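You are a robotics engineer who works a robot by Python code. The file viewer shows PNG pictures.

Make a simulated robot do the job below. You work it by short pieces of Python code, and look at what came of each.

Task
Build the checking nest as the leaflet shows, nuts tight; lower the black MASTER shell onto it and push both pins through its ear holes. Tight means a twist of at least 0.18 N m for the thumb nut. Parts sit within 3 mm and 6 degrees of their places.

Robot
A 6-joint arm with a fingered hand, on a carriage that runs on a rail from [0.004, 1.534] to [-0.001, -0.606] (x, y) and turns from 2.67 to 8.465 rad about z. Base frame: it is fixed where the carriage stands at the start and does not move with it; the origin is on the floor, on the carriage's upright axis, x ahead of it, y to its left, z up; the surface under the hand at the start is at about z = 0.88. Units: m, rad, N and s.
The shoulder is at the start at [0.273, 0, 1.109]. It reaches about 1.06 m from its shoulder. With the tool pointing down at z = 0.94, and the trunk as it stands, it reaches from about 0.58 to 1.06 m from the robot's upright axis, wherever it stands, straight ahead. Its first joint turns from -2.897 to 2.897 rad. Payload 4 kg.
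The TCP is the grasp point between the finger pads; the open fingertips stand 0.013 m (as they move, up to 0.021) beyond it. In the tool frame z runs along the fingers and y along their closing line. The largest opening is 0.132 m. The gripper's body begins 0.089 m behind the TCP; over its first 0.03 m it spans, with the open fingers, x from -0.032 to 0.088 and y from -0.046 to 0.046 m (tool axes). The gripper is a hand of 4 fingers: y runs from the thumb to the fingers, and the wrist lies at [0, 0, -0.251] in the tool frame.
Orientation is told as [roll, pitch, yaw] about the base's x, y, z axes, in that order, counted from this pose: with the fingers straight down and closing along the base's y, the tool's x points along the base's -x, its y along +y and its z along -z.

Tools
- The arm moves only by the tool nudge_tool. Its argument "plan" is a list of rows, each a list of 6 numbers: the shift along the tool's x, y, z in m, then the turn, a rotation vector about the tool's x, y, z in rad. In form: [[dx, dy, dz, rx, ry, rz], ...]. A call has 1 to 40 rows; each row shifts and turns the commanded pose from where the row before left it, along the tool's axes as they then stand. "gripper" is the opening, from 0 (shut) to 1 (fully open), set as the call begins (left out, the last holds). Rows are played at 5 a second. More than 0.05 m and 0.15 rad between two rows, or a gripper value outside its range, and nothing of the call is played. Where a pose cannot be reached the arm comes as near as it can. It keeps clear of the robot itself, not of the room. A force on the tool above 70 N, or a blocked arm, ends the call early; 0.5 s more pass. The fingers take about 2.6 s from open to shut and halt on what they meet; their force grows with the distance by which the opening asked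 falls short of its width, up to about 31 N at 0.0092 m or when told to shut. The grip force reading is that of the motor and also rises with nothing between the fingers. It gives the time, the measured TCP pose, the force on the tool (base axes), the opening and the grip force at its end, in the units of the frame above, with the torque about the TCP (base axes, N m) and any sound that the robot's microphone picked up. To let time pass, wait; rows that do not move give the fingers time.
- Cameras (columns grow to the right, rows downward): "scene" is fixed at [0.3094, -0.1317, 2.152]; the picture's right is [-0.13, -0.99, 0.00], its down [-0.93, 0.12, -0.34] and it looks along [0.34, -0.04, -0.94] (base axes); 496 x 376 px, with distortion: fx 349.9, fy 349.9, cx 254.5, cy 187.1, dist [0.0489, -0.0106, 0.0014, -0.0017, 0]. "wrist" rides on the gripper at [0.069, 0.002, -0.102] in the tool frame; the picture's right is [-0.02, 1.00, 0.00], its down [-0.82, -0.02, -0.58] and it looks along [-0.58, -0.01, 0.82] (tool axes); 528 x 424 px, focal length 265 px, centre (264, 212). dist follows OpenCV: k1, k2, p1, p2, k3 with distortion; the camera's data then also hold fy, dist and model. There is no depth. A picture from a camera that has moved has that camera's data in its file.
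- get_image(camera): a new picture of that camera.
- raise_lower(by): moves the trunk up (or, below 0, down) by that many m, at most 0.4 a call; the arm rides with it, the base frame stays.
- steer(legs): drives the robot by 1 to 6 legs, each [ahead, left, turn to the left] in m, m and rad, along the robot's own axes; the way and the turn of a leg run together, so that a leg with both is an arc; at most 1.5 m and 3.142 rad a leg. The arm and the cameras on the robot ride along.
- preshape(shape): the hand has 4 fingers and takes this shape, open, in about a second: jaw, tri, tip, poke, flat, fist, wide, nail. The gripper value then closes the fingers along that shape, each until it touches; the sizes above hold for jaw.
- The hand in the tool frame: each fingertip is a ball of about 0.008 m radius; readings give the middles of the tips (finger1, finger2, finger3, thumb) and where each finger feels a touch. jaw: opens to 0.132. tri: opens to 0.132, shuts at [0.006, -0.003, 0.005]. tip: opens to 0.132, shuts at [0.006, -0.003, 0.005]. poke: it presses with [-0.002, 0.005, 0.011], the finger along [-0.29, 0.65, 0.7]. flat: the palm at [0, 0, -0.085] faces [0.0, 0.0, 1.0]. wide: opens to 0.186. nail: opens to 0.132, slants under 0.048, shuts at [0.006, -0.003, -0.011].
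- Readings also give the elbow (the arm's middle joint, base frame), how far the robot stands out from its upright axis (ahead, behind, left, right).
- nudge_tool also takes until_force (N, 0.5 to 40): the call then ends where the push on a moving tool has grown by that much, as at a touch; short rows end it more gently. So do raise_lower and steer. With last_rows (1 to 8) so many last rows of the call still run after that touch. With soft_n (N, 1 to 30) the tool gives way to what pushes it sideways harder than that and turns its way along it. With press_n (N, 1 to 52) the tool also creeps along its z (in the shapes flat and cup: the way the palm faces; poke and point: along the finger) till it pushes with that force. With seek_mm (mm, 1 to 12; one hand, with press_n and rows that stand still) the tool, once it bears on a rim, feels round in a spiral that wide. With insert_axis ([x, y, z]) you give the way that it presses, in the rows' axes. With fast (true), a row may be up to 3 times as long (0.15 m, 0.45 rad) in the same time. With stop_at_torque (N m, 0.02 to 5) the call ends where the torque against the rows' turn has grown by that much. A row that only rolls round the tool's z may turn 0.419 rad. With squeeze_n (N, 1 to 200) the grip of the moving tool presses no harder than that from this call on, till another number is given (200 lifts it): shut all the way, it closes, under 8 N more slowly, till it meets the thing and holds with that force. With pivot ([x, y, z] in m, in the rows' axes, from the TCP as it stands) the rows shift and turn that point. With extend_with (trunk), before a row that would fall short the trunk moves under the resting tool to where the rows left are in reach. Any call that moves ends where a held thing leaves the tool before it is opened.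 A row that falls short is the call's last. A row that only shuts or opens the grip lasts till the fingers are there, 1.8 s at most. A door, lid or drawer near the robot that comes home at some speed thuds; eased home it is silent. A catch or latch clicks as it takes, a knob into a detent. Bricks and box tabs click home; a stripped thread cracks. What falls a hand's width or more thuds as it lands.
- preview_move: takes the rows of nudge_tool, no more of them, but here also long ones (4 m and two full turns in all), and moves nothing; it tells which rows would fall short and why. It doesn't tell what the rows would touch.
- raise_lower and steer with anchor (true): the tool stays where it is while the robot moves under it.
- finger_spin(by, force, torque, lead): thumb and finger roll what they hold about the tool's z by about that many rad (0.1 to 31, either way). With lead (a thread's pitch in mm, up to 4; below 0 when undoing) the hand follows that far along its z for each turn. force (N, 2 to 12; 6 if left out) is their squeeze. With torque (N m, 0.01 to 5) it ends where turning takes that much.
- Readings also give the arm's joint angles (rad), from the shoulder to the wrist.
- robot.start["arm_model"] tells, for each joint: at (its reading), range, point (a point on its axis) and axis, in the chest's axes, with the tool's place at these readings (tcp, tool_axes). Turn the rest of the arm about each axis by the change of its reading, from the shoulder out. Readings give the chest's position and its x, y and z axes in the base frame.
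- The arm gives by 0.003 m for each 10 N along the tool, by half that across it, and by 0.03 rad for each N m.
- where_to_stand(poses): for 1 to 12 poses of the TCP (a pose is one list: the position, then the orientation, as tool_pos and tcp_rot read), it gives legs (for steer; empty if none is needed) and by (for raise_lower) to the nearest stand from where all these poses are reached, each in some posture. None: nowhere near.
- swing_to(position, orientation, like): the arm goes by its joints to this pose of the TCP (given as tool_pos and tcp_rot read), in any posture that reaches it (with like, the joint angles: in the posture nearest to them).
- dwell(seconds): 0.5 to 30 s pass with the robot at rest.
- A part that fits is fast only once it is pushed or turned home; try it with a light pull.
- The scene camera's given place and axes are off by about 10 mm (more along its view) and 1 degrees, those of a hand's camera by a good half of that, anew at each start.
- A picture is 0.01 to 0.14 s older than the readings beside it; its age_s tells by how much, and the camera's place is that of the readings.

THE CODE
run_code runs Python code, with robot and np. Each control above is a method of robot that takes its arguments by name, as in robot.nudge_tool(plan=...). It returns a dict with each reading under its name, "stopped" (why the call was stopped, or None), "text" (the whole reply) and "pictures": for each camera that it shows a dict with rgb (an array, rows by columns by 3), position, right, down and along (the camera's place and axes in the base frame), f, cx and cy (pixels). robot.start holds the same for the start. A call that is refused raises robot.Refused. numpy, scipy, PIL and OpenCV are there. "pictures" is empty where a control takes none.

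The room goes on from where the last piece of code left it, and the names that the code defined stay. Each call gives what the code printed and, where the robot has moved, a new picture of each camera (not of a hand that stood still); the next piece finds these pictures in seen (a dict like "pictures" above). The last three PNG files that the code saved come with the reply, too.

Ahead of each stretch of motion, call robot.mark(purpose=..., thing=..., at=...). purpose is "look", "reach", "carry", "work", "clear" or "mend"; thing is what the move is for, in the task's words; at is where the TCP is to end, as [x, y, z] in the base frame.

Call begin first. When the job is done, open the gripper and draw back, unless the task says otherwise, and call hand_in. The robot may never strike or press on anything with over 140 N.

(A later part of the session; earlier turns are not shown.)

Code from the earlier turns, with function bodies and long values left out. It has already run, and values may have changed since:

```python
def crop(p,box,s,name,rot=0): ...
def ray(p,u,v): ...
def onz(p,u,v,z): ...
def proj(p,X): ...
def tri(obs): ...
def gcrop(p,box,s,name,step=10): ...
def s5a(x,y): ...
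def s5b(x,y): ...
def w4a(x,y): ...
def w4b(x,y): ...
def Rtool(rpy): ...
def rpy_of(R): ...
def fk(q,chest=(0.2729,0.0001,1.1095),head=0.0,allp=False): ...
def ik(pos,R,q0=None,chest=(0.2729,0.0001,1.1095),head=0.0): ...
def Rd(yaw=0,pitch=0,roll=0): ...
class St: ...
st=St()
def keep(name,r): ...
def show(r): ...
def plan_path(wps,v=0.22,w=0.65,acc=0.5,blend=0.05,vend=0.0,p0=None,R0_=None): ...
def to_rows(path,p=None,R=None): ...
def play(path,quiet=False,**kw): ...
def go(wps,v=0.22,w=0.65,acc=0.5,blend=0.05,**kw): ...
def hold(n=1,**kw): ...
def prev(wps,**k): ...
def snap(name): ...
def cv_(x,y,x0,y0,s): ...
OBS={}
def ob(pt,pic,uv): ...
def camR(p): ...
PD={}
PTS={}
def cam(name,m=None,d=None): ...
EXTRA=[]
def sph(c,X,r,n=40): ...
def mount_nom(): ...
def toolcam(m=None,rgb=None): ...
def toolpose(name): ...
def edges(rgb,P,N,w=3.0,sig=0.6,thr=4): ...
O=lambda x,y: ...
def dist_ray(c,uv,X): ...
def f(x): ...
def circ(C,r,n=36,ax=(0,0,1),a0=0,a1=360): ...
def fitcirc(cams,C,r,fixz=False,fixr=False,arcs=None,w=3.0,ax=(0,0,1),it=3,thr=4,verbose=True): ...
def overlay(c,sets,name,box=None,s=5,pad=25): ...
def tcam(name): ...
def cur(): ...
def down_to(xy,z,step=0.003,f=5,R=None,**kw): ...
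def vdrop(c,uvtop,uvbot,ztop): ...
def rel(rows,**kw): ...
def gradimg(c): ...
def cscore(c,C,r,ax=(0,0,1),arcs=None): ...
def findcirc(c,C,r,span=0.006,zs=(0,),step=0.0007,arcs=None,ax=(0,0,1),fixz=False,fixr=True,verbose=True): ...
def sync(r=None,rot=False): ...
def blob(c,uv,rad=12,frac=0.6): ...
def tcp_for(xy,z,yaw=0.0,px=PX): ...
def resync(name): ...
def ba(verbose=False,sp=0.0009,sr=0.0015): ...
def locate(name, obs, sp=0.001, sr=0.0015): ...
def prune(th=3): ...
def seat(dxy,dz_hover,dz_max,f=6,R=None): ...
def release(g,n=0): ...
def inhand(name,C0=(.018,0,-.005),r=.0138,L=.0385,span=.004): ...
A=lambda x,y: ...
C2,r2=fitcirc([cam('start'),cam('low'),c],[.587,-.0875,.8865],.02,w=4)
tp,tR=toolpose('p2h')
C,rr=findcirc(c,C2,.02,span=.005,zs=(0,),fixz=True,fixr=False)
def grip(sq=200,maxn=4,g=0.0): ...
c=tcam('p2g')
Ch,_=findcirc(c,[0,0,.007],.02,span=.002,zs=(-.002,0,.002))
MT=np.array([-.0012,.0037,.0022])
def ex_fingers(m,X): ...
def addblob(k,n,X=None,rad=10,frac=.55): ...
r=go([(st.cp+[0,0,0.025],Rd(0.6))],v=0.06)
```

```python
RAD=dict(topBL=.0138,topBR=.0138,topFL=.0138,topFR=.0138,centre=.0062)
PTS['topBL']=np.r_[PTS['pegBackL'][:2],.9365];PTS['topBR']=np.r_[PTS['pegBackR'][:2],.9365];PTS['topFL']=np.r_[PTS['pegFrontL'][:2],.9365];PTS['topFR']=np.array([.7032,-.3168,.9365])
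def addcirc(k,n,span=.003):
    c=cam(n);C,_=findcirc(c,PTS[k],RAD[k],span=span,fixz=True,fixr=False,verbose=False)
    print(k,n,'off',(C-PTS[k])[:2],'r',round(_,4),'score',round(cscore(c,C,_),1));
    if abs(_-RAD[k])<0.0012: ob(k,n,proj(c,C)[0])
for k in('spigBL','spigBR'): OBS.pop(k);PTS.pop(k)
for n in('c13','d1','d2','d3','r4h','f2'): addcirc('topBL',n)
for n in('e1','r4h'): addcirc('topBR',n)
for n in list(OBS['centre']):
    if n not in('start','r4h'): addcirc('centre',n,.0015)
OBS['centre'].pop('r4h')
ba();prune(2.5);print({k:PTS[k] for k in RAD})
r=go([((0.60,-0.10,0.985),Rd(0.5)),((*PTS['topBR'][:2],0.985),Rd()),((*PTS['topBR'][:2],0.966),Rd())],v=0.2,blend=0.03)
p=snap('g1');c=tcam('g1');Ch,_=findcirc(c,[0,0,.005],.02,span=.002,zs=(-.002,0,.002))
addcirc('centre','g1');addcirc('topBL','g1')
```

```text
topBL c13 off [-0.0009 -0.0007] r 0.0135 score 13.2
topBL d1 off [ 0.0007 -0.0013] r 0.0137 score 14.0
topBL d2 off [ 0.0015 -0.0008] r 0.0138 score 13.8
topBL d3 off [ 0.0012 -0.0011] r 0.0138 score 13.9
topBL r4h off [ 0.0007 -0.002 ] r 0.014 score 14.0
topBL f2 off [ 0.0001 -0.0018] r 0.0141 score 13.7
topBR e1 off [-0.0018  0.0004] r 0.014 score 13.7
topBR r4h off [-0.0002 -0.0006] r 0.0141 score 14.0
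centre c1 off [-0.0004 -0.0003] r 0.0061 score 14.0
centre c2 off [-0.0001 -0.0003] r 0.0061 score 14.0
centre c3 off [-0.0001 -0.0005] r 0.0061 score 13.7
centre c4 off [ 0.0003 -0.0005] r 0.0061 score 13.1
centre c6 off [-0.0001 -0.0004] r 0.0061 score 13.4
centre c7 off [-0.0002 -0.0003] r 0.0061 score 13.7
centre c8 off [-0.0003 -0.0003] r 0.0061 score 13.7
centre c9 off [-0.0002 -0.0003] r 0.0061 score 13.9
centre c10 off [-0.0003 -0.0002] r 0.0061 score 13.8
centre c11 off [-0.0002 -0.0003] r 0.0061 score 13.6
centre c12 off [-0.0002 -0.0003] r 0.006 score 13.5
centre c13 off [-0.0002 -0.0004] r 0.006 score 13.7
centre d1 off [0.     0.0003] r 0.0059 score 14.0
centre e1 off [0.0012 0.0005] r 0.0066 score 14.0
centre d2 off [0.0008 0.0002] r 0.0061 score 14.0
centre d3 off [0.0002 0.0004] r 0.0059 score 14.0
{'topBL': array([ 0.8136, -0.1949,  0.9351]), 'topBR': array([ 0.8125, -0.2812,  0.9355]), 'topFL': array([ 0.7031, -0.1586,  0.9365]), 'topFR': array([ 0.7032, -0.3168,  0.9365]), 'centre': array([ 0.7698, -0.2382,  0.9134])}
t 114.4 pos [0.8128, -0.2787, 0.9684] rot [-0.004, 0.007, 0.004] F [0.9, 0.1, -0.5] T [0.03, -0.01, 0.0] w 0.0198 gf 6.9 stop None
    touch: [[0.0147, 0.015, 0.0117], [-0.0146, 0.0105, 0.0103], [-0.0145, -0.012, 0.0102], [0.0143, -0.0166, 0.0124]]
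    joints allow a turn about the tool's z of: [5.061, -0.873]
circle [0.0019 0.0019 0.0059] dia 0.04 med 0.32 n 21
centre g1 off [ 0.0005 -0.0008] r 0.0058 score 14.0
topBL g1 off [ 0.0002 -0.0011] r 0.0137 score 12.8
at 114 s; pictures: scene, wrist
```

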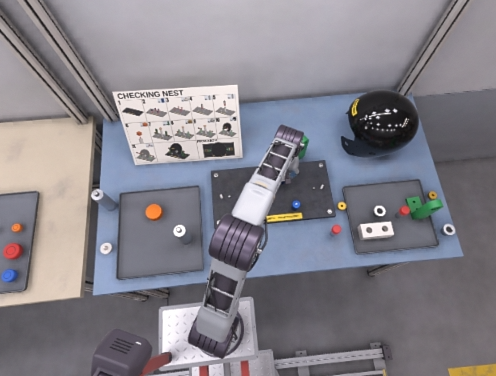

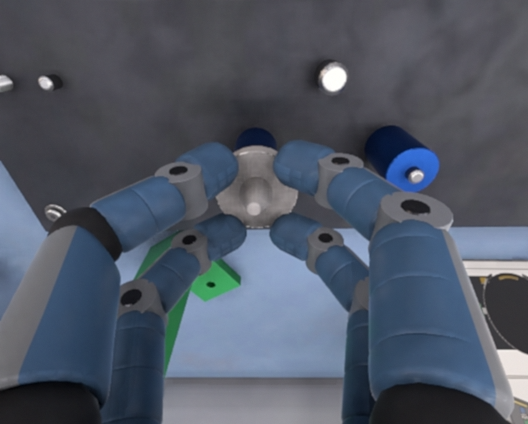

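```python
print(st.last['fingertips'])
p=snap('g1b');c=tcam('g1b')
Ch,_=findcirc(c,[0.002,0,.010],.02,span=.003,zs=(-.002,0,.002))
ba();tp,tR=toolpose('g1');print(tp,PD['g1'],tR.T@(PTS['topBR']-tp))
overlay(c,[circ(Ch,.02),circ(Ch+[0,0,.01],.02),circ(Ch,.008),circ(Ch-[0,0,.024],.003)],'a.png',s=8,pad=25)
```

```text
[[0.0177, 0.0159, 0.0043], [-0.018, 0.0135, 0.0036], [-0.0174, -0.0133, 0.0035], [0.0193, -0.0144, 0.004]]
circle [0.0024 0.0006 0.0087] dia 0.04 med 0.26 n 28
[ 0.8133 -0.28    0.9672] [ 0.0003  0.0001  0.0001 -0.0004  0.0006  0.0005] [ 0.0006 -0.0012  0.0318]
a.png box (189, 118, 323, 253) s 8
at 114 s; pictures: a.png
```

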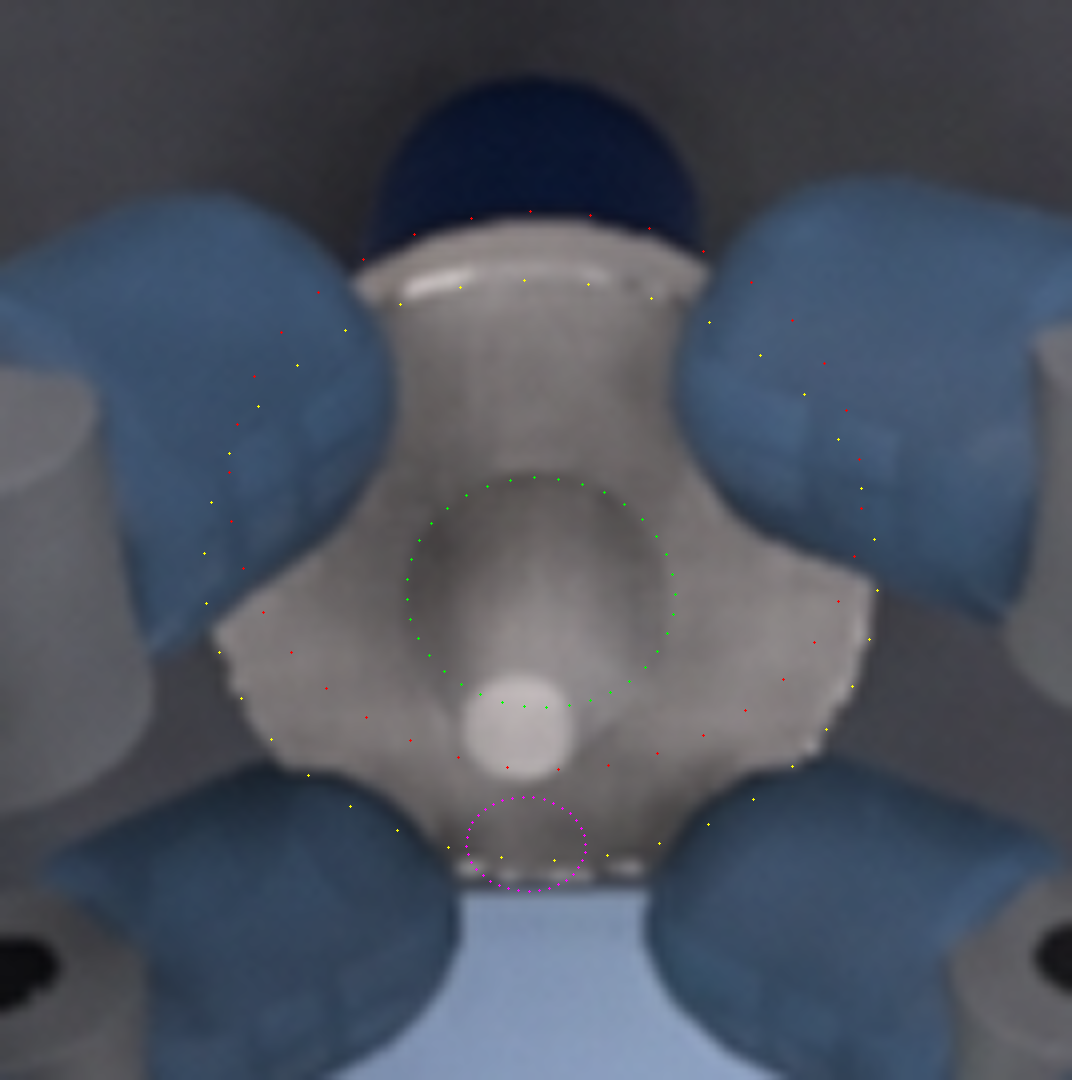

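```python
robot.mark(purpose='work',thing='white rest pad',at=[0.813,-0.282,0.953])
p0=st.cp.copy()
path=[(p0+[.0003,-.001,0],Rd()),(p0+[.0006,-.002,-.001],Rd())]+[(p0+[.0006,-.002,-.001-.002*k],Rd()) for k in range(1,10)]
r=play(path,until_force=4);print(r['fingertips'])
p=snap('g2');tp,tR=toolpose('g2');c=cam('g2');print(tp)
C,_=findcirc(c,PTS['topBR']+[0,0,.011],.02,span=.003,zs=(-.002,0,.002,.005))
overlay(c,[circ(C,.02),circ(C-[0,0,.01],.02),circ(C,.008),circ(C+[0,0,.018],.003)],'a.png',s=8,pad=25)
```

```text
t 116.7 pos [0.8143, -0.281, 0.9564] rot [-0.004, 0.005, 0.004] F [0.5, 0.2, -0.3] T [0.01, -0.02, -0.02] w 0.0204 gf 7.0 stop stopped in row 9: the force on the tool changed by as much as was asked; the commanded pose now lies on the row's line, as far along as the tool got
    touch: [[0.0149, 0.0149, 0.0116], [-0.0145, 0.0109, 0.0098], [-0.0146, -0.0115, 0.0103], [0.0137, -0.0157, 0.0121]]
    joints allow a turn about the tool's z of: [5.061, -0.873]
    stopped in row 9: the force on the tool changed by as much as was asked; the commanded pose now lies on the row's line, as far along as the tool got
[[0.0177, 0.0159, 0.0043], [-0.018, 0.0135, 0.0036], [-0.0183, -0.0147, 0.004], [0.019, -0.0149, 0.0027]]
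[ 0.8148 -0.2811  0.9566]
circle [ 0.8089 -0.2804  0.9488] dia 0.04 med 0.49 n 23
a.png box (188, 112, 324, 245) s 8
at 117 s; pictures: scene, wrist, a.png
```

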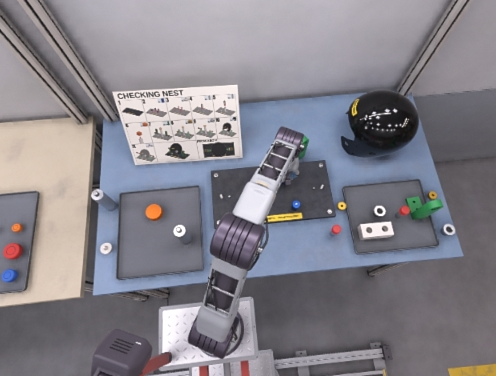

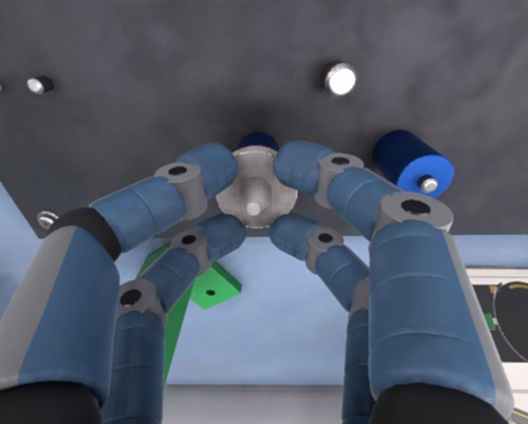

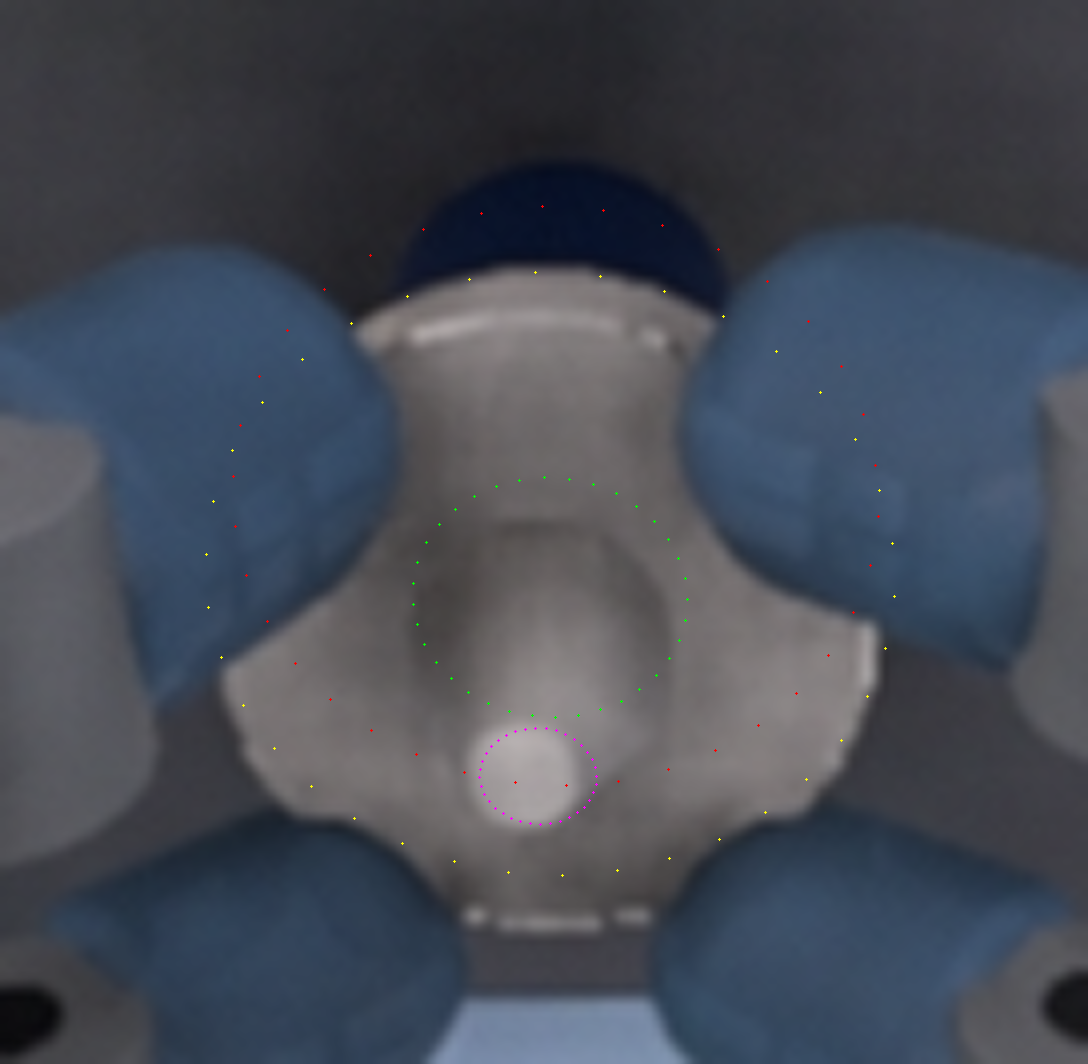

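```python
r=hold(4,press_n=7);print(r['fingertips'])
robot.mark(purpose='clear',thing='white rest pad',at=[0.813,-0.282,1.0])
r=rel([[0,0,-0.002]],gripper=0.39)
r=hold(1,gripper=0.39,quiet=True) if r['grip_width']<0.04 else r
p=snap('g3');tp,tR=toolpose('g3');c=cam('g3');print(tp,r['grip_width'])
C,_=findcirc(c,PTS['topBR']+[0,0,.011],.02,span=.003,zs=(-.002,0,.002,.005))
overlay(c,[circ(C,.02),circ(C-[0,0,.01],.02),circ(C,.008),circ(C+[0,0,.018],.003)],'a.png',s=8,pad=25)
```

```text
t 117.6 pos [0.8144, -0.2803, 0.9559] rot [-0.005, 0.007, 0.004] F [-0.2, 0.0, 6.3] T [-0.01, 0.08, 0.02] w 0.0196 gf 9.3 stop None
    mean force: [0.14, -0.22, 5.26]
    touch: [[0.0151, 0.0149, 0.0109], [-0.0137, 0.0107, 0.0099], [-0.0137, -0.0122, 0.0114], [0.0157, -0.0151, 0.0123]]
    joints allow a turn about the tool's z of: [5.061, -0.873]
[[0.0177, 0.0159, 0.0043], [-0.0175, 0.013, 0.003], [-0.0183, -0.0147, 0.004], [0.0194, -0.0136, 0.0023]]
t 118.3 pos [0.8127, -0.2796, 0.9547] rot [-0.004, 0.007, 0.006] F [0.0, -0.4, 0.2] T [0.01, -0.02, 0.01] w 0.0443 gf 0.1 stop None
    joints allow a turn about the tool's z of: [5.061, -0.873]
[ 0.8135 -0.2807  0.9543] 0.0443
circle [ 0.8134 -0.2812  0.9451] dia 0.04 med 0.15 n 41
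a.png box (187, 123, 320, 253) s 8
at 118 s; pictures: scene, wrist, a.png
```

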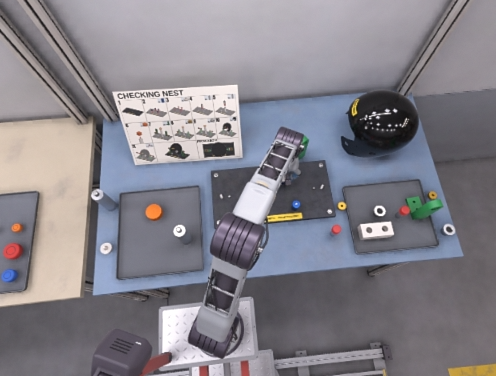

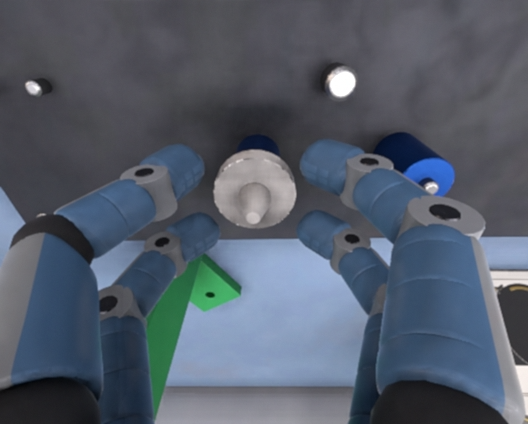

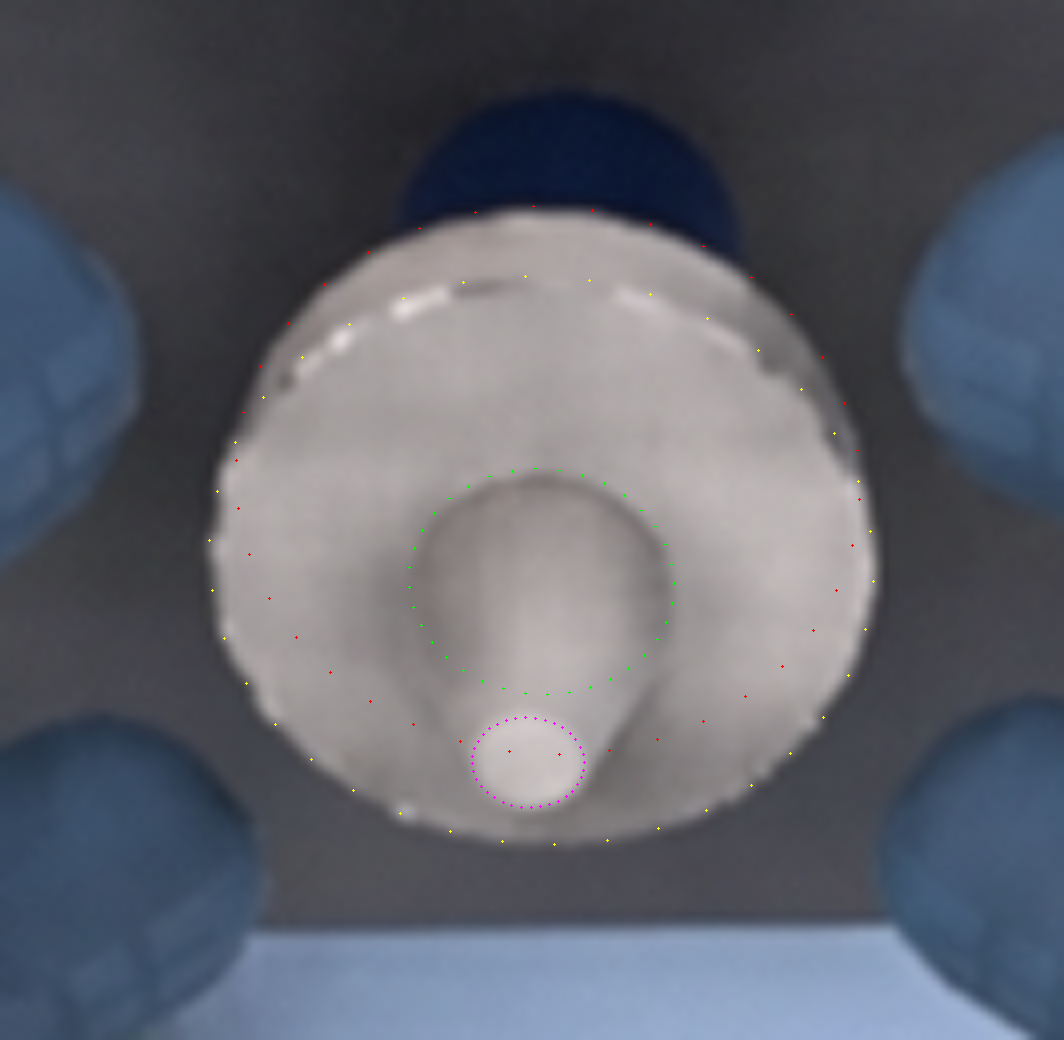

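```python
resync('g3')
PADZ=0.8897
def pad_hover(X,yaw,name,via=()):
    robot.mark(purpose='reach',thing='white rest pad',at=[float(X[0]),float(X[1]),0.893])
    r=go([(st.cp+[0,0,0.05],st.cR)]+list(via)+[((X[0],X[1],0.995),Rd(yaw)),((X[0],X[1],0.94),Rd(yaw))],v=0.24,blend=0.04,gripper=0.39)
    p=snap(name);tp,tR=toolpose(name);resync(name)
    c=cam(name);C,rr=findcirc(c,[X[0],X[1],PADZ],.02,span=.007,zs=(0,),fixz=True,fixr=False);print(tR.T@(C-tp))
    return C
def pad_pick(C,yaw):
    r=go([((C[0],C[1],0.897),Rd(yaw))],v=0.1)
    r=hold(3,press_n=5)
    r=hold(1,gripper=0.0,squeeze_n=9,press_n=5)
    for i in range(3):
        if r['finger_force']>=5: break
        r=hold(1,quiet=True)
    print(r['fingertips'])
    return r
C=pad_hover([.5618,-.1517],0.0,'p3h')
r=pad_pick(C,0.0)
robot.mark(purpose='carry',thing='white rest pad',at=[0.8135,-0.195,0.951])
r=go([(st.cp+[0,0,0.03],Rd())],v=0.06);print(r['fingertips'])
```

```text
t 121.0 pos [0.5618, -0.1516, 0.9397] rot [0.002, -0.002, 0.004] F [0.4, -0.2, 0.1] T [-0.01, 0.01, 0.0] w 0.0527 gf 0.0 stop None
    joints allow a turn about the tool's z of: [5.061, -0.873]
circle [ 0.5608 -0.1522  0.8897] dia 0.0398 med 0.13 n 47
[0.002  0.0006 0.0489]
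t 122.2 pos [0.5601, -0.1518, 0.8989] rot [0.001, -0.004, -0.006] F [-0.4, 0.0, -0.2] T [0.0, 0.01, -0.01] w 0.0527 gf 0.0 stop None
    joints allow a turn about the tool's z of: [5.061, -0.873]
t 123.1 pos [0.5612, -0.1523, 0.8941] rot [0.001, -0.004, -0.006] F [-0.1, -0.9, 2.6] T [0.02, -0.07, 0.01] w 0.0528 gf 0.0 stop None
    mean force: [-0.17, -0.2, 0.42]
    touch: [-, [-0.0166, 0.035, 0.0144], [-0.0158, -0.0334, 0.0138], -]
    joints allow a turn about the tool's z of: [5.061, -0.873]
t 125.0 pos [0.5612, -0.1524, 0.894] rot [-0.001, -0.004, -0.006] F [0.2, -0.9, 6.2] T [-0.02, 0.0, 0.03] w 0.0239 gf 8.4 stop None
    touch: [[0.0184, 0.0183, 0.0104], [-0.0146, 0.021, 0.0108], [-0.0155, -0.015, 0.0108], [0.0173, -0.019, 0.0122]]
    joints allow a turn about the tool's z of: [5.061, -0.873]
[[0.0184, 0.0199, 0.0041], [-0.0183, 0.0216, 0.0052], [-0.0175, -0.0185, 0.0049], [0.0178, -0.0172, 0.0045]]
t 126.2 pos [0.5594, -0.1515, 0.9225] rot [0.001, -0.004, -0.006] F [-0.3, -0.2, -0.4] T [0.07, -0.01, 0.01] w 0.0224 gf 9.0 stop None
    touch: [[0.0152, 0.0146, 0.0051], [-0.0143, 0.0155, 0.0042], [-0.0147, -0.0122, 0.0046], [0.0149, -0.012, 0.0033]]
    joints allow a turn about the tool's z of: [5.061, -0.873]
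[[0.0181, 0.0176, 0.004], [-0.0182, 0.0183, 0.0045], [-0.0178, -0.0155, 0.0043], [0.0192, -0.0158, 0.0041]]
at 126 s; pictures: scene, wrist
```

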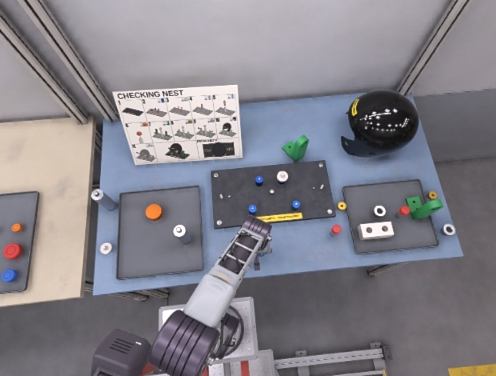

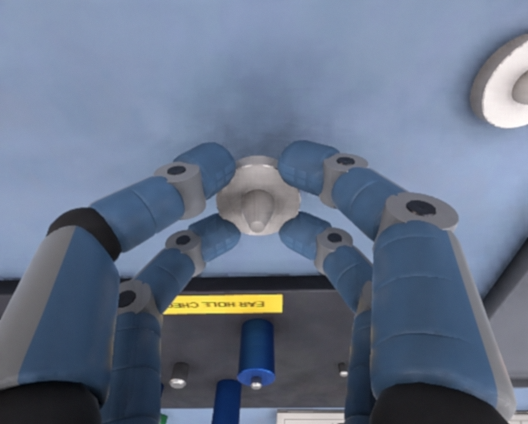

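```python
def pad_inhand(name):
    c=tcam(name);best=None
    r=st.last
    Ch,_=findcirc(c,[0.0005,0,.007],.02,span=.002,zs=(-.004,-.002,0,.002,.004));return Ch
T=PTS['topBL']
r=go([((0.57,-0.155,0.985),Rd()),((T[0],T[1],0.985),Rd()),((T[0],T[1],0.969),Rd())],v=0.2,blend=0.03)
p=snap('h1');Ch=pad_inhand('h1');print(r['fingertips'])
addcirc('centre','h1');addblob('dowelL','h1',rad=14,frac=.8);ba();tp,tR=toolpose('h1');print(tp,PD['h1'],'riser in tool',tR.T@(PTS['topBL']-tp))
overlay(tcam('h1'),[circ(Ch,.02),circ(Ch+[0,0,.01],.02),circ(Ch,.008),circ(Ch-[0,0,.018],.003)],'a.png',s=6,pad=25)
```

```text
t 128.8 pos [0.8128, -0.1943, 0.9705] rot [0.001, -0.002, -0.006] F [-0.4, -0.1, 0.3] T [0.03, 0.01, 0.02] w 0.0224 gf 9.1 stop None
    touch: [[0.015, 0.0134, 0.0049], [-0.0134, 0.0145, 0.0039], [-0.0151, -0.0123, 0.0048], [0.0146, -0.0119, 0.004]]
    joints allow a turn about the tool's z of: [4.887, -1.047]
circle [-0.0006  0.0012  0.0045] dia 0.04 med 0.24 n 35
[[0.0181, 0.0176, 0.004], [-0.0182, 0.0183, 0.0045], [-0.0178, -0.0155, 0.0043], [0.0192, -0.0158, 0.0041]]
centre h1 off [ 0.001  -0.0003] r 0.006 score 14.0
dowelL h1 [467.2  69.1] [-1.6  2.1]
[ 0.814  -0.1955  0.9688] [ 0.0002  0.0003  0.     -0.0009  0.0003  0.0001] riser in tool [0.0004 0.0005 0.0338]
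a.png box (189, 128, 325, 259) s 6
at 129 s; pictures: scene, wrist, a.png
```

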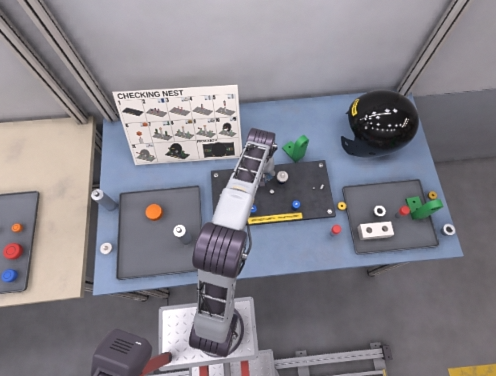

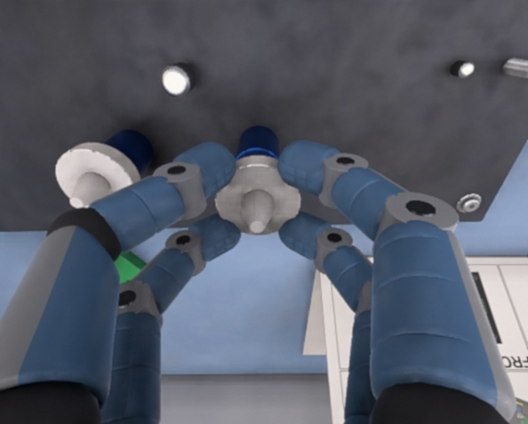

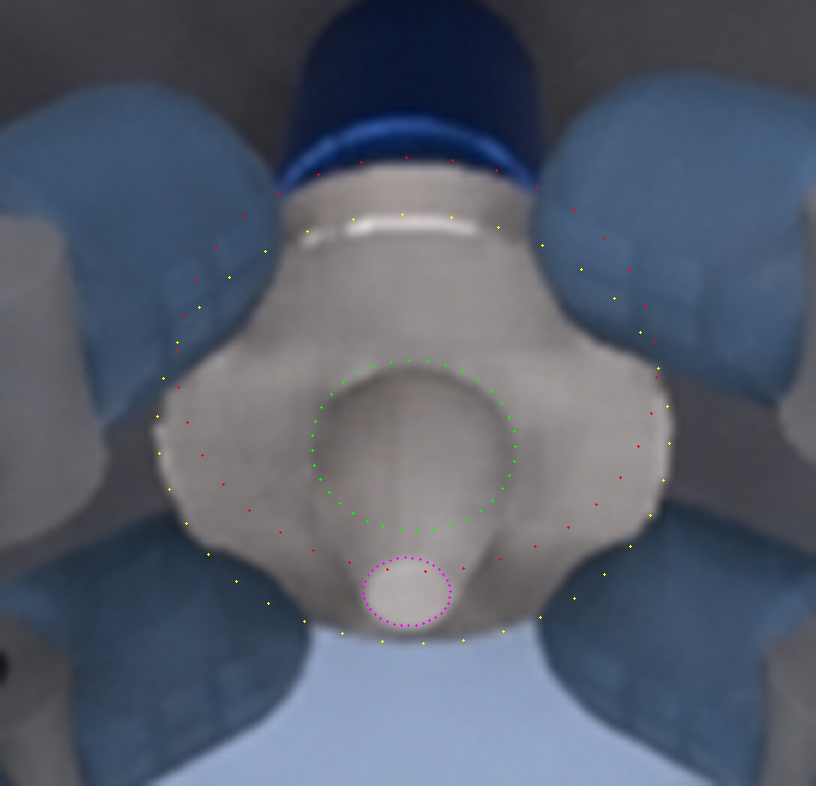

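```python
robot.mark(purpose='work',thing='white rest pad',at=[0.813,-0.196,0.951])
r=seat([-.0008,-.0007],0.008,0.024,f=5)
p=snap('h2');c=cam('h2');C,_=findcirc(c,PTS['topBL']+[0,0,.011],.02,span=.002,zs=(-.002,0,.002,.005))
c=cam('start');P1,_=fitcirc([c],[.628,.368,PADZ],.02,w=4,fixz=True)
for uv in [(513,26),(497,70),(481,113),(463,145)]: print(onz(c,*uv,.8955))
c=cam('r3h');print(onz(c,458,155,.8955),onz(c,443,200,.8955))
print(onz(cam('start'),527,103,.88))
```

```text
t 131.0 pos [0.8116, -0.1951, 0.9501] rot [0.001, -0.004, -0.006] F [0.6, -0.2, 0.9] T [0.01, 0.02, -0.02] w 0.0215 gf 9.3 stop stopped in row 8: the force on the tool changed by as much as was asked; the commanded pose now lies on the row's line, as far along as the tool got
    touch: [[0.0147, 0.0146, 0.0051], [-0.0133, 0.0152, 0.0033], [-0.0148, -0.0119, 0.0051], [0.0142, -0.0121, 0.0049]]
    joints allow a turn about the tool's z of: [4.887, -1.047]
    stopped in row 8: the force on the tool changed by as much as was asked; the commanded pose now lies on the row's line, as far along as the tool got
circle [ 0.8131 -0.1946  0.9461] dia 0.04 med 0.14 n 30
circle [0.6274 0.3714 0.8897] dia 0.0401 med 0.08 n 47
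[0.5157 0.3257 0.8955]
[0.5676 0.3294 0.8955]
[0.6277 0.3331 0.8955]
[0.6797 0.3261 0.8955]
[0.5182 0.3309 0.8955] [0.5519 0.3338 0.8955]
[0.6185 0.4109 0.88  ]
at 131 s; pictures: scene, wrist
```

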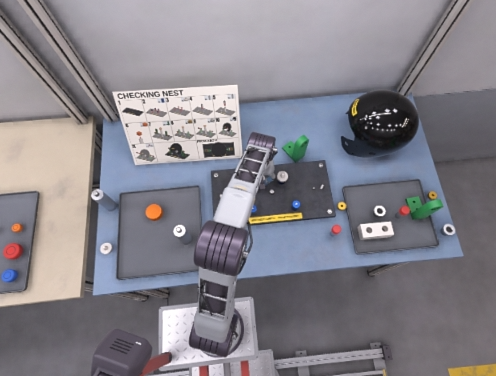

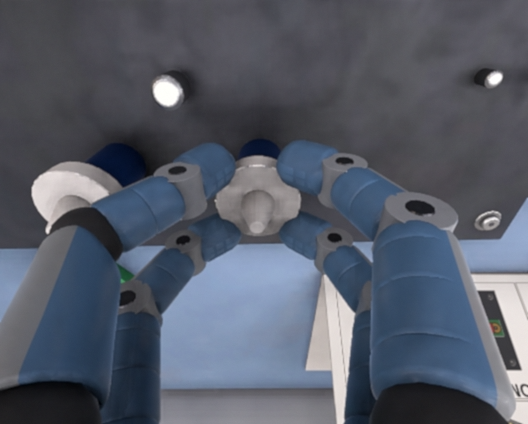

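```python
robot.mark(purpose='clear',thing='white rest pad',at=[0.812,-0.195,1.0])
r=release(0.39);resync('h2')
C=pad_hover(P1,np.pi/2,'p1h',via=[((0.74,0.0,1.085),Rd(0.5)),((0.64,0.30,1.085),Rd(1.4))])
```

```text
t 136.6 pos [0.6246, 0.3702, 0.9365] rot [0.002, 0.003, 1.57] F [1.0, -0.2, -0.4] T [-0.02, 0.01, 0.02] w 0.052 gf 0.1 stop None
    joints allow a turn about the tool's z of: [5.236, -0.698]
circle [0.6258 0.3727 0.8897] dia 0.0397 med 0.12 n 47
[-0.0023  0.0002  0.0463]
at 137 s; pictures: scene, wrist
```

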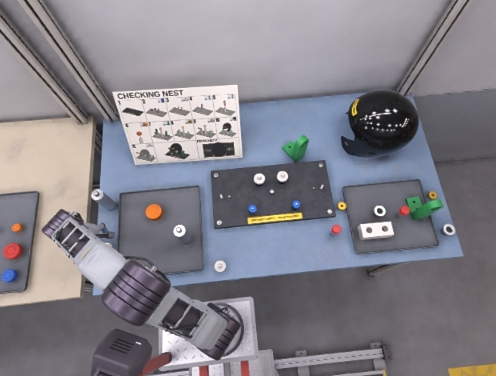

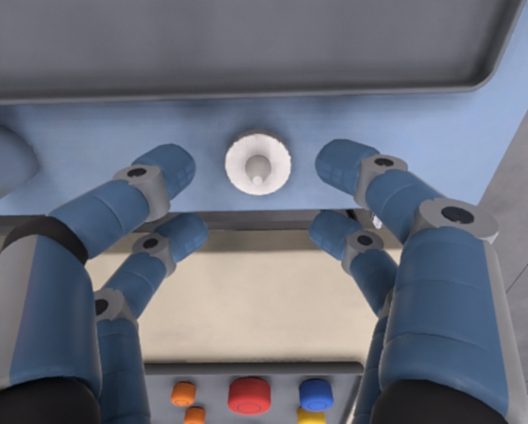

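```python
r=pad_pick(C,np.pi/2)
T=PTS['topFL']
robot.mark(purpose='carry',thing='white rest pad',at=[0.703,-0.159,0.951])
r=go([(st.cp+[0,0,0.025],Rd(np.pi/2))],v=0.06)
print(r['fingertips'])
if 'touch' in r['text']:
    r=go([((0.626,0.36,1.0),Rd(1.5)),((0.64,0.25,1.085),Rd(1.15)),((0.69,-0.04,1.085),Rd(0.3)),((T[0],T[1],1.02),Rd()),((T[0],T[1],0.969),Rd())],v=0.22,blend=0.06)
    p=snap('i1');Ch=pad_inhand('i1');print(r['fingertips'])
```

```text
t 137.6 pos [0.6261, 0.3736, 0.8969] rot [0.002, 0.003, 1.57] F [0.1, 0.7, 0.4] T [0.02, 0.0, 0.0] w 0.052 gf 0.0 stop None
    joints allow a turn about the tool's z of: [5.236, -0.698]
t 138.3 pos [0.6265, 0.3736, 0.8936] rot [0.0, 0.001, 1.568] F [-1.3, 0.1, 4.9] T [0.0, 0.02, -0.02] w 0.052 gf 0.2 stop None
    mean force: [0.26, -0.14, 0.69]
    touch: [[0.0179, 0.0342, 0.0137], -, [-0.0184, -0.0336, 0.0142], -]
    joints allow a turn about the tool's z of: [5.236, -0.698]
t 140.2 pos [0.6273, 0.3736, 0.8949] rot [0.0, 0.001, 1.568] F [0.7, -0.5, 5.0] T [0.03, -0.02, -0.03] w 0.0223 gf 8.6 stop None
    touch: [[0.0162, 0.0189, 0.0118], [-0.0143, 0.0145, 0.0053], [-0.0169, -0.015, 0.0122], [0.0134, -0.0138, 0.0062]]
    joints allow a turn about the tool's z of: [5.236, -0.698]
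[[0.0179, 0.021, 0.005], [-0.0178, 0.0202, 0.0054], [-0.0181, -0.0167, 0.0046], [0.0189, -0.018, 0.0043]]
t 141.2 pos [0.6275, 0.374, 0.9154] rot [0.002, 0.001, 1.57] F [0.0, 0.9, -0.8] T [-0.06, 0.02, 0.01] w 0.02 gf 9.0 stop None
    touch: [[0.0134, 0.015, 0.0058], [-0.0147, 0.0135, 0.005], [-0.0145, -0.0116, 0.005], [0.015, -0.0111, 0.0058]]
    joints allow a turn about the tool's z of: [5.236, -0.698]
[[0.0178, 0.0178, 0.0051], [-0.0177, 0.0184, 0.0046], [-0.0179, -0.0162, 0.0042], [0.0194, -0.0158, 0.0048]]
t 145.5 pos [0.7034, -0.1592, 0.9675] rot [0.001, 0.004, 0.002] F [0.2, -0.5, 0.1] T [0.0, 0.01, 0.01] w 0.0201 gf 9.3 stop None
    touch: [[0.014, 0.0141, 0.0056], [-0.0158, 0.0139, 0.0035], [-0.0153, -0.0129, 0.0049], [0.0152, -0.0118, 0.0049]]
    joints allow a turn about the tool's z of: [4.887, -1.047]
circle [-0.0008  0.0007  0.0051] dia 0.04 med 0.24 n 31
[[0.0176, 0.0167, 0.0045], [-0.0179, 0.0176, 0.0035], [-0.0184, -0.0154, 0.0056], [0.0194, -0.0158, 0.0048]]
at 145 s; pictures: scene, wrist
```

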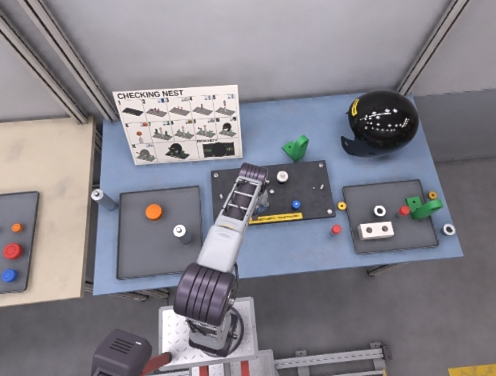

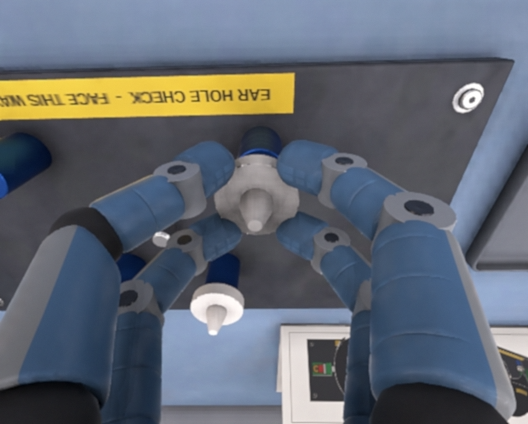

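```python
def riser_arc(name,T):
    c=cam(name);tp,tR=toolpose(name)
    Cb,_=fitcirc([c],[T[0],T[1],.8965],.014,fixr=True,fixz=True,arcs=[[(100,260)]],w=4,thr=2)
    Ct,_=fitcirc([c],[T[0],T[1],.935],.0138,fixr=True,fixz=True,arcs=[[(130,230)]],w=3,thr=2)
    overlay(c,[circ(Cb,.014),circ(Ct,.0138),circ([T[0],T[1],.9355],.0138)],'a.png',s=8,pad=10)
    return tR.T@(Cb-tp),tR.T@(Ct-tp)
print(riser_arc('h1',PTS['topBL']))
a,b=riser_arc('i1',T);print(a,b)
```

```text
circle [ 0.8138 -0.1953  0.8965] dia 0.028 med 0.08 n 22
circle [ 0.8129 -0.1954  0.935 ] dia 0.0276 med 0.04 n 14
a.png box (221, 115, 292, 203) s 8
(array([0.0003, 0.0001, 0.0723]), array([0.0011, 0.0001, 0.0338]))
circle [ 0.7024 -0.1595  0.8965] dia 0.028 med 0.06 n 22
circle [ 0.7037 -0.1581  0.935 ] dia 0.0276 med 0.31 n 10
a.png box (226, 115, 296, 206) s 8
[0.0008 0.0016 0.07  ] [-0.0003  0.003   0.0315]
at 145 s; pictures: a.png
```

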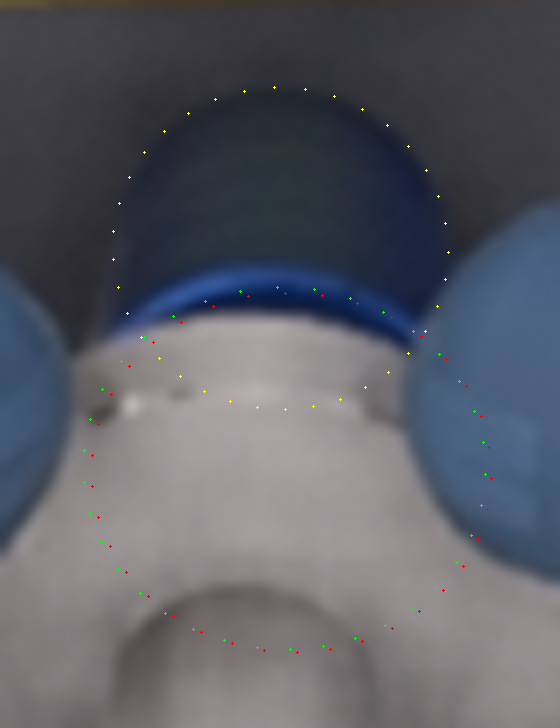

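```python
robot.mark(purpose='work',thing='white rest pad',at=[0.702,-0.158,0.951])
r=seat([-.0015,.0009],0.007,0.023,f=5)
p=snap('i2');c=cam('i2');C,_=findcirc(c,T+[0,0,.010],.02,span=.002,zs=(-.002,0,.002,.005))
P4,_=fitcirc([cam('p2h'),cam('p2g')],[.5205,-.0245,PADZ],.02,w=5)
c=cam('p1h');print(onz(c,38,165,.88))
for cy in(-.15,-.18,-.2,-.25):
    ch=(0.3158,cy,0.9647)
    print(cy,[round(ik(np.array(P),Rd(),chest=ch)[1],4) for P in[(P4[0],P4[1],.89),(.78,.365,1.0),(.78,.365,1.04),(.70,.2,1.2),(.77,-.238,1.23),(.63,.09,1.0),(.70,-.317,.95)]])
```

```text
t 147.7 pos [0.7028, -0.1584, 0.9486] rot [-0.001, 0.003, 0.002] F [-0.4, 0.0, 1.4] T [0.0, -0.02, -0.04] w 0.0201 gf 9.0 stop stopped in row 8: the force on the tool changed by as much as was asked; the commanded pose now lies on the row's line, as far along as the tool got
    touch: [[0.0148, 0.0145, 0.0044], [-0.0147, 0.0126, 0.0034], [-0.0155, -0.0115, 0.0046], [0.0145, -0.0119, 0.0052]]
    joints allow a turn about the tool's z of: [4.887, -1.047]
    stopped in row 8: the force on the tool changed by as much as was asked; the commanded pose now lies on the row's line, as far along as the tool got
circle [ 0.7023 -0.1595  0.9448] dia 0.04 med 0.13 n 31
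circle [ 0.5189 -0.0249  0.89  ] dia 0.0395 med 0.31 n 63
[0.7676 0.3726 0.88  ]
-0.15 [np.float64(0.0088), np.float64(0.0), np.float64(0.0), np.float64(0.0), np.float64(0.0), np.float64(0.0), np.float64(0.0)]
-0.18 [np.float64(0.0), np.float64(0.0), np.float64(0.0), np.float64(0.0), np.float64(0.0), np.float64(0.0), np.float64(0.0)]
-0.2 [np.float64(0.0), np.float64(0.0), np.float64(0.0), np.float64(0.0), np.float64(0.0), np.float64(0.0), np.float64(0.0)]
-0.25 [np.float64(0.0), np.float64(0.0143), np.float64(0.026), np.float64(0.0), np.float64(0.0), np.float64(0.0), np.float64(0.0)]
at 148 s; pictures: scene, wrist
```

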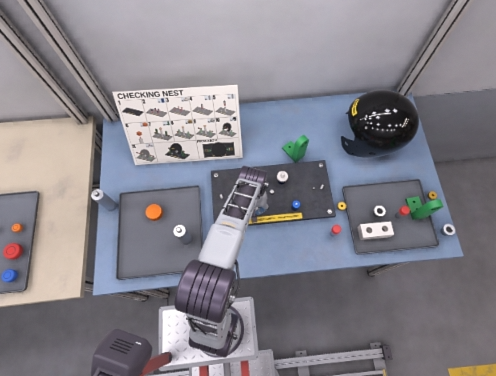

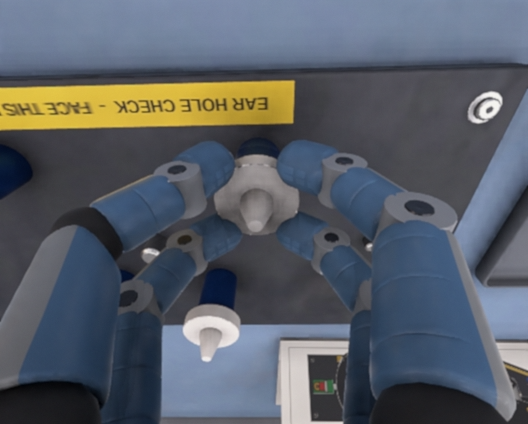

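```python
robot.mark(purpose='clear',thing='white rest pad',at=[0.70,-0.159,1.0])
r=release(0.39);resync('i2')
robot.mark(purpose='reach',thing='white rest pad',at=[0.519,-0.025,0.893])
r=go([(st.cp+[0,0,0.05],Rd()),((0.545,-0.03,0.995),Rd())],v=0.22,blend=0.04)
r=robot.steer(legs=[[0,-0.185,0]],anchor=True);st.last=r;show(r);print(r['robot x, y, heading'],r['chest position'],r['chest axes'])
p=snap('p4a');resync('p4a')
c=cam('p4a');C,rr=findcirc(c,P4,.02,span=.007,zs=(0,),fixz=True,fixr=False)
r=go([((C[0],C[1],0.96),Rd()),((C[0],C[1],0.94),Rd())],v=0.15,blend=0.02)
p=snap('p4h');resync('p4h')
c=cam('p4h');C,rr=findcirc(c,C,.02,span=.004,zs=(0,),fixz=True,fixr=False)
```

```text
t 151.0 pos [0.5435, -0.0289, 0.9943] rot [-0.005, -0.009, 0.004] F [0.2, -0.5, -0.7] T [0.0, 0.04, -0.01] w 0.0516 gf 0.2 stop None
    joints allow a turn about the tool's z of: [4.712, -1.222]
t 155.1 pos [0.5451, -0.0287, 0.993] rot [-0.003, -0.007, 0.001] F [0.0, -0.4, 0.0] T [0.03, -0.03, 0.01] w 0.0516 gf 0.2 stop None
[-0.0012, -0.1866, 0.006] [0.3148, -0.1854, 0.9665] [[1.0, -0.0001, 0.0], [0.0001, 1.0, 0.0001], [0.0, -0.0001, 1.0]]
circle [ 0.5181 -0.025   0.89  ] dia 0.0398 med 0.13 n 47
t 156.4 pos [0.5174, -0.0246, 0.9403] rot [-0.003, 0.001, 0.004] F [-0.8, 0.1, 0.3] T [0.02, -0.03, 0.0] w 0.0516 gf 0.0 stop None
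    joints allow a turn about the tool's z of: [3.84, -2.094]
circle [ 0.5176 -0.0245  0.89  ] dia 0.0393 med 0.1 n 47
at 156 s; pictures: scene, wrist
```

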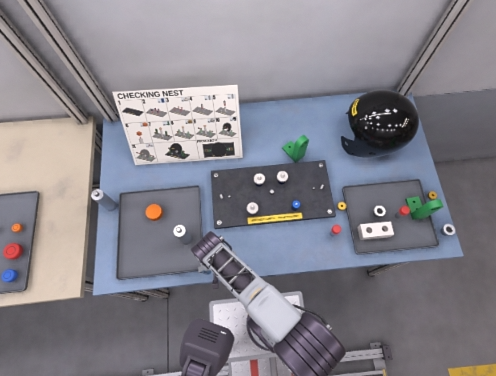

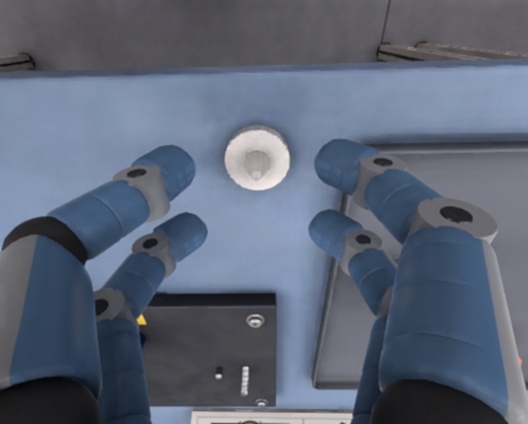

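```python
print(onz(c,344,195,.8955),onz(c,312,385,.8955))
r=go([((C[0],C[1],0.897),Rd())],v=0.1,gripper=0.34)
r=hold(3,press_n=5)
r=hold(1,gripper=0.0,squeeze_n=9,press_n=5)
for i in range(3):
    if r['finger_force']>=5: break
    r=hold(1,quiet=True)
T=PTS['topFR']
robot.mark(purpose='carry',thing='white rest pad',at=[0.703,-0.317,0.951])
r=go([(st.cp+[0,0,0.025],Rd())],v=0.06)
if 'touch' in r['text']:
    r=go([((0.54,-0.04,0.985),Rd()),((0.62,-0.20,0.985),Rd()),((T[0],T[1],0.985),Rd()),((T[0],T[1],0.969),Rd())],v=0.2,blend=0.05)
    p=snap('j1');Ch=pad_inhand('j1');print(r['fingertips'])
    a,b=riser_arc('j1',T);print(a,b)
```

```text
[0.5389 0.0299 0.8955] [0.8129 0.0316 0.8955]
t 157.5 pos [0.5183, -0.0246, 0.8971] rot [0.003, -0.006, 0.002] F [0.4, 0.1, 0.7] T [-0.01, 0.01, 0.0] w 0.0438 gf 0.1 stop None
    joints allow a turn about the tool's z of: [3.84, -2.094]
t 158.5 pos [0.5178, -0.0255, 0.8943] rot [0.004, -0.006, 0.002] F [0.2, 0.1, 2.3] T [0.03, 0.0, -0.01] w 0.0443 gf 0.1 stop None
    mean force: [0.15, -0.18, 0.93]
    touch: [[0.0207, 0.0296, 0.0152], -, [-0.0159, -0.0303, 0.0143], [0.024, -0.0334, 0.0137]]
    joints allow a turn about the tool's z of: [3.84, -2.094]
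t 159.6 pos [0.5178, -0.026, 0.8947] rot [0.001, -0.004, 0.003] F [-0.3, -1.7, 6.5] T [-0.13, 0.11, 0.02] w 0.0203 gf 1.0 stop None
    touch: [[0.0136, 0.0143, 0.0049], [-0.0141, 0.0161, 0.0082], [-0.0143, -0.0136, 0.0054], [0.0191, -0.0204, 0.012]]
    joints allow a turn about the tool's z of: [3.84, -2.094]
t 161.3 pos [0.5174, -0.025, 0.9183] rot [0.004, -0.008, 0.002] F [-0.5, 0.1, -0.2] T [0.02, -0.01, -0.02] w 0.0209 gf 9.0 stop None
    touch: [[0.0157, 0.0135, 0.0055], [-0.0144, 0.0128, 0.0052], [-0.0145, -0.0126, 0.004], [0.0149, -0.0124, 0.0049]]
    joints allow a turn about the tool's z of: [3.84, -2.094]
t 164.4 pos [0.7049, -0.3168, 0.9679] rot [0.006, -0.008, 0.004] F [0.7, 0.1, -0.3] T [0.01, 0.03, -0.01] w 0.0202 gf 8.8 stop None
    touch: [[0.0154, 0.0127, 0.0049], [-0.0156, 0.0125, 0.0048], [-0.0162, -0.0128, 0.005], [0.0151, -0.0125, 0.0055]]
    joints allow a turn about the tool's z of: [4.887, -1.047]
circle [-0.0007  0.0003  0.0053] dia 0.04 med 0.21 n 31
[[0.0181, 0.0178, 0.0051], [-0.0182, 0.016, 0.0047], [-0.0186, -0.0171, 0.006], [0.0188, -0.0174, 0.0049]]
circle [ 0.7028 -0.3176  0.8965] dia 0.028 med 0.11 n 22
circle [ 0.7039 -0.3177  0.935 ] dia 0.0276 med 0.04 n 12
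a.png box (219, 113, 290, 203) s 8
[ 0.0016 -0.0015  0.0719] [ 0.0003 -0.0013  0.0334]
at 164 s; pictures: scene, wrist, a.png
```

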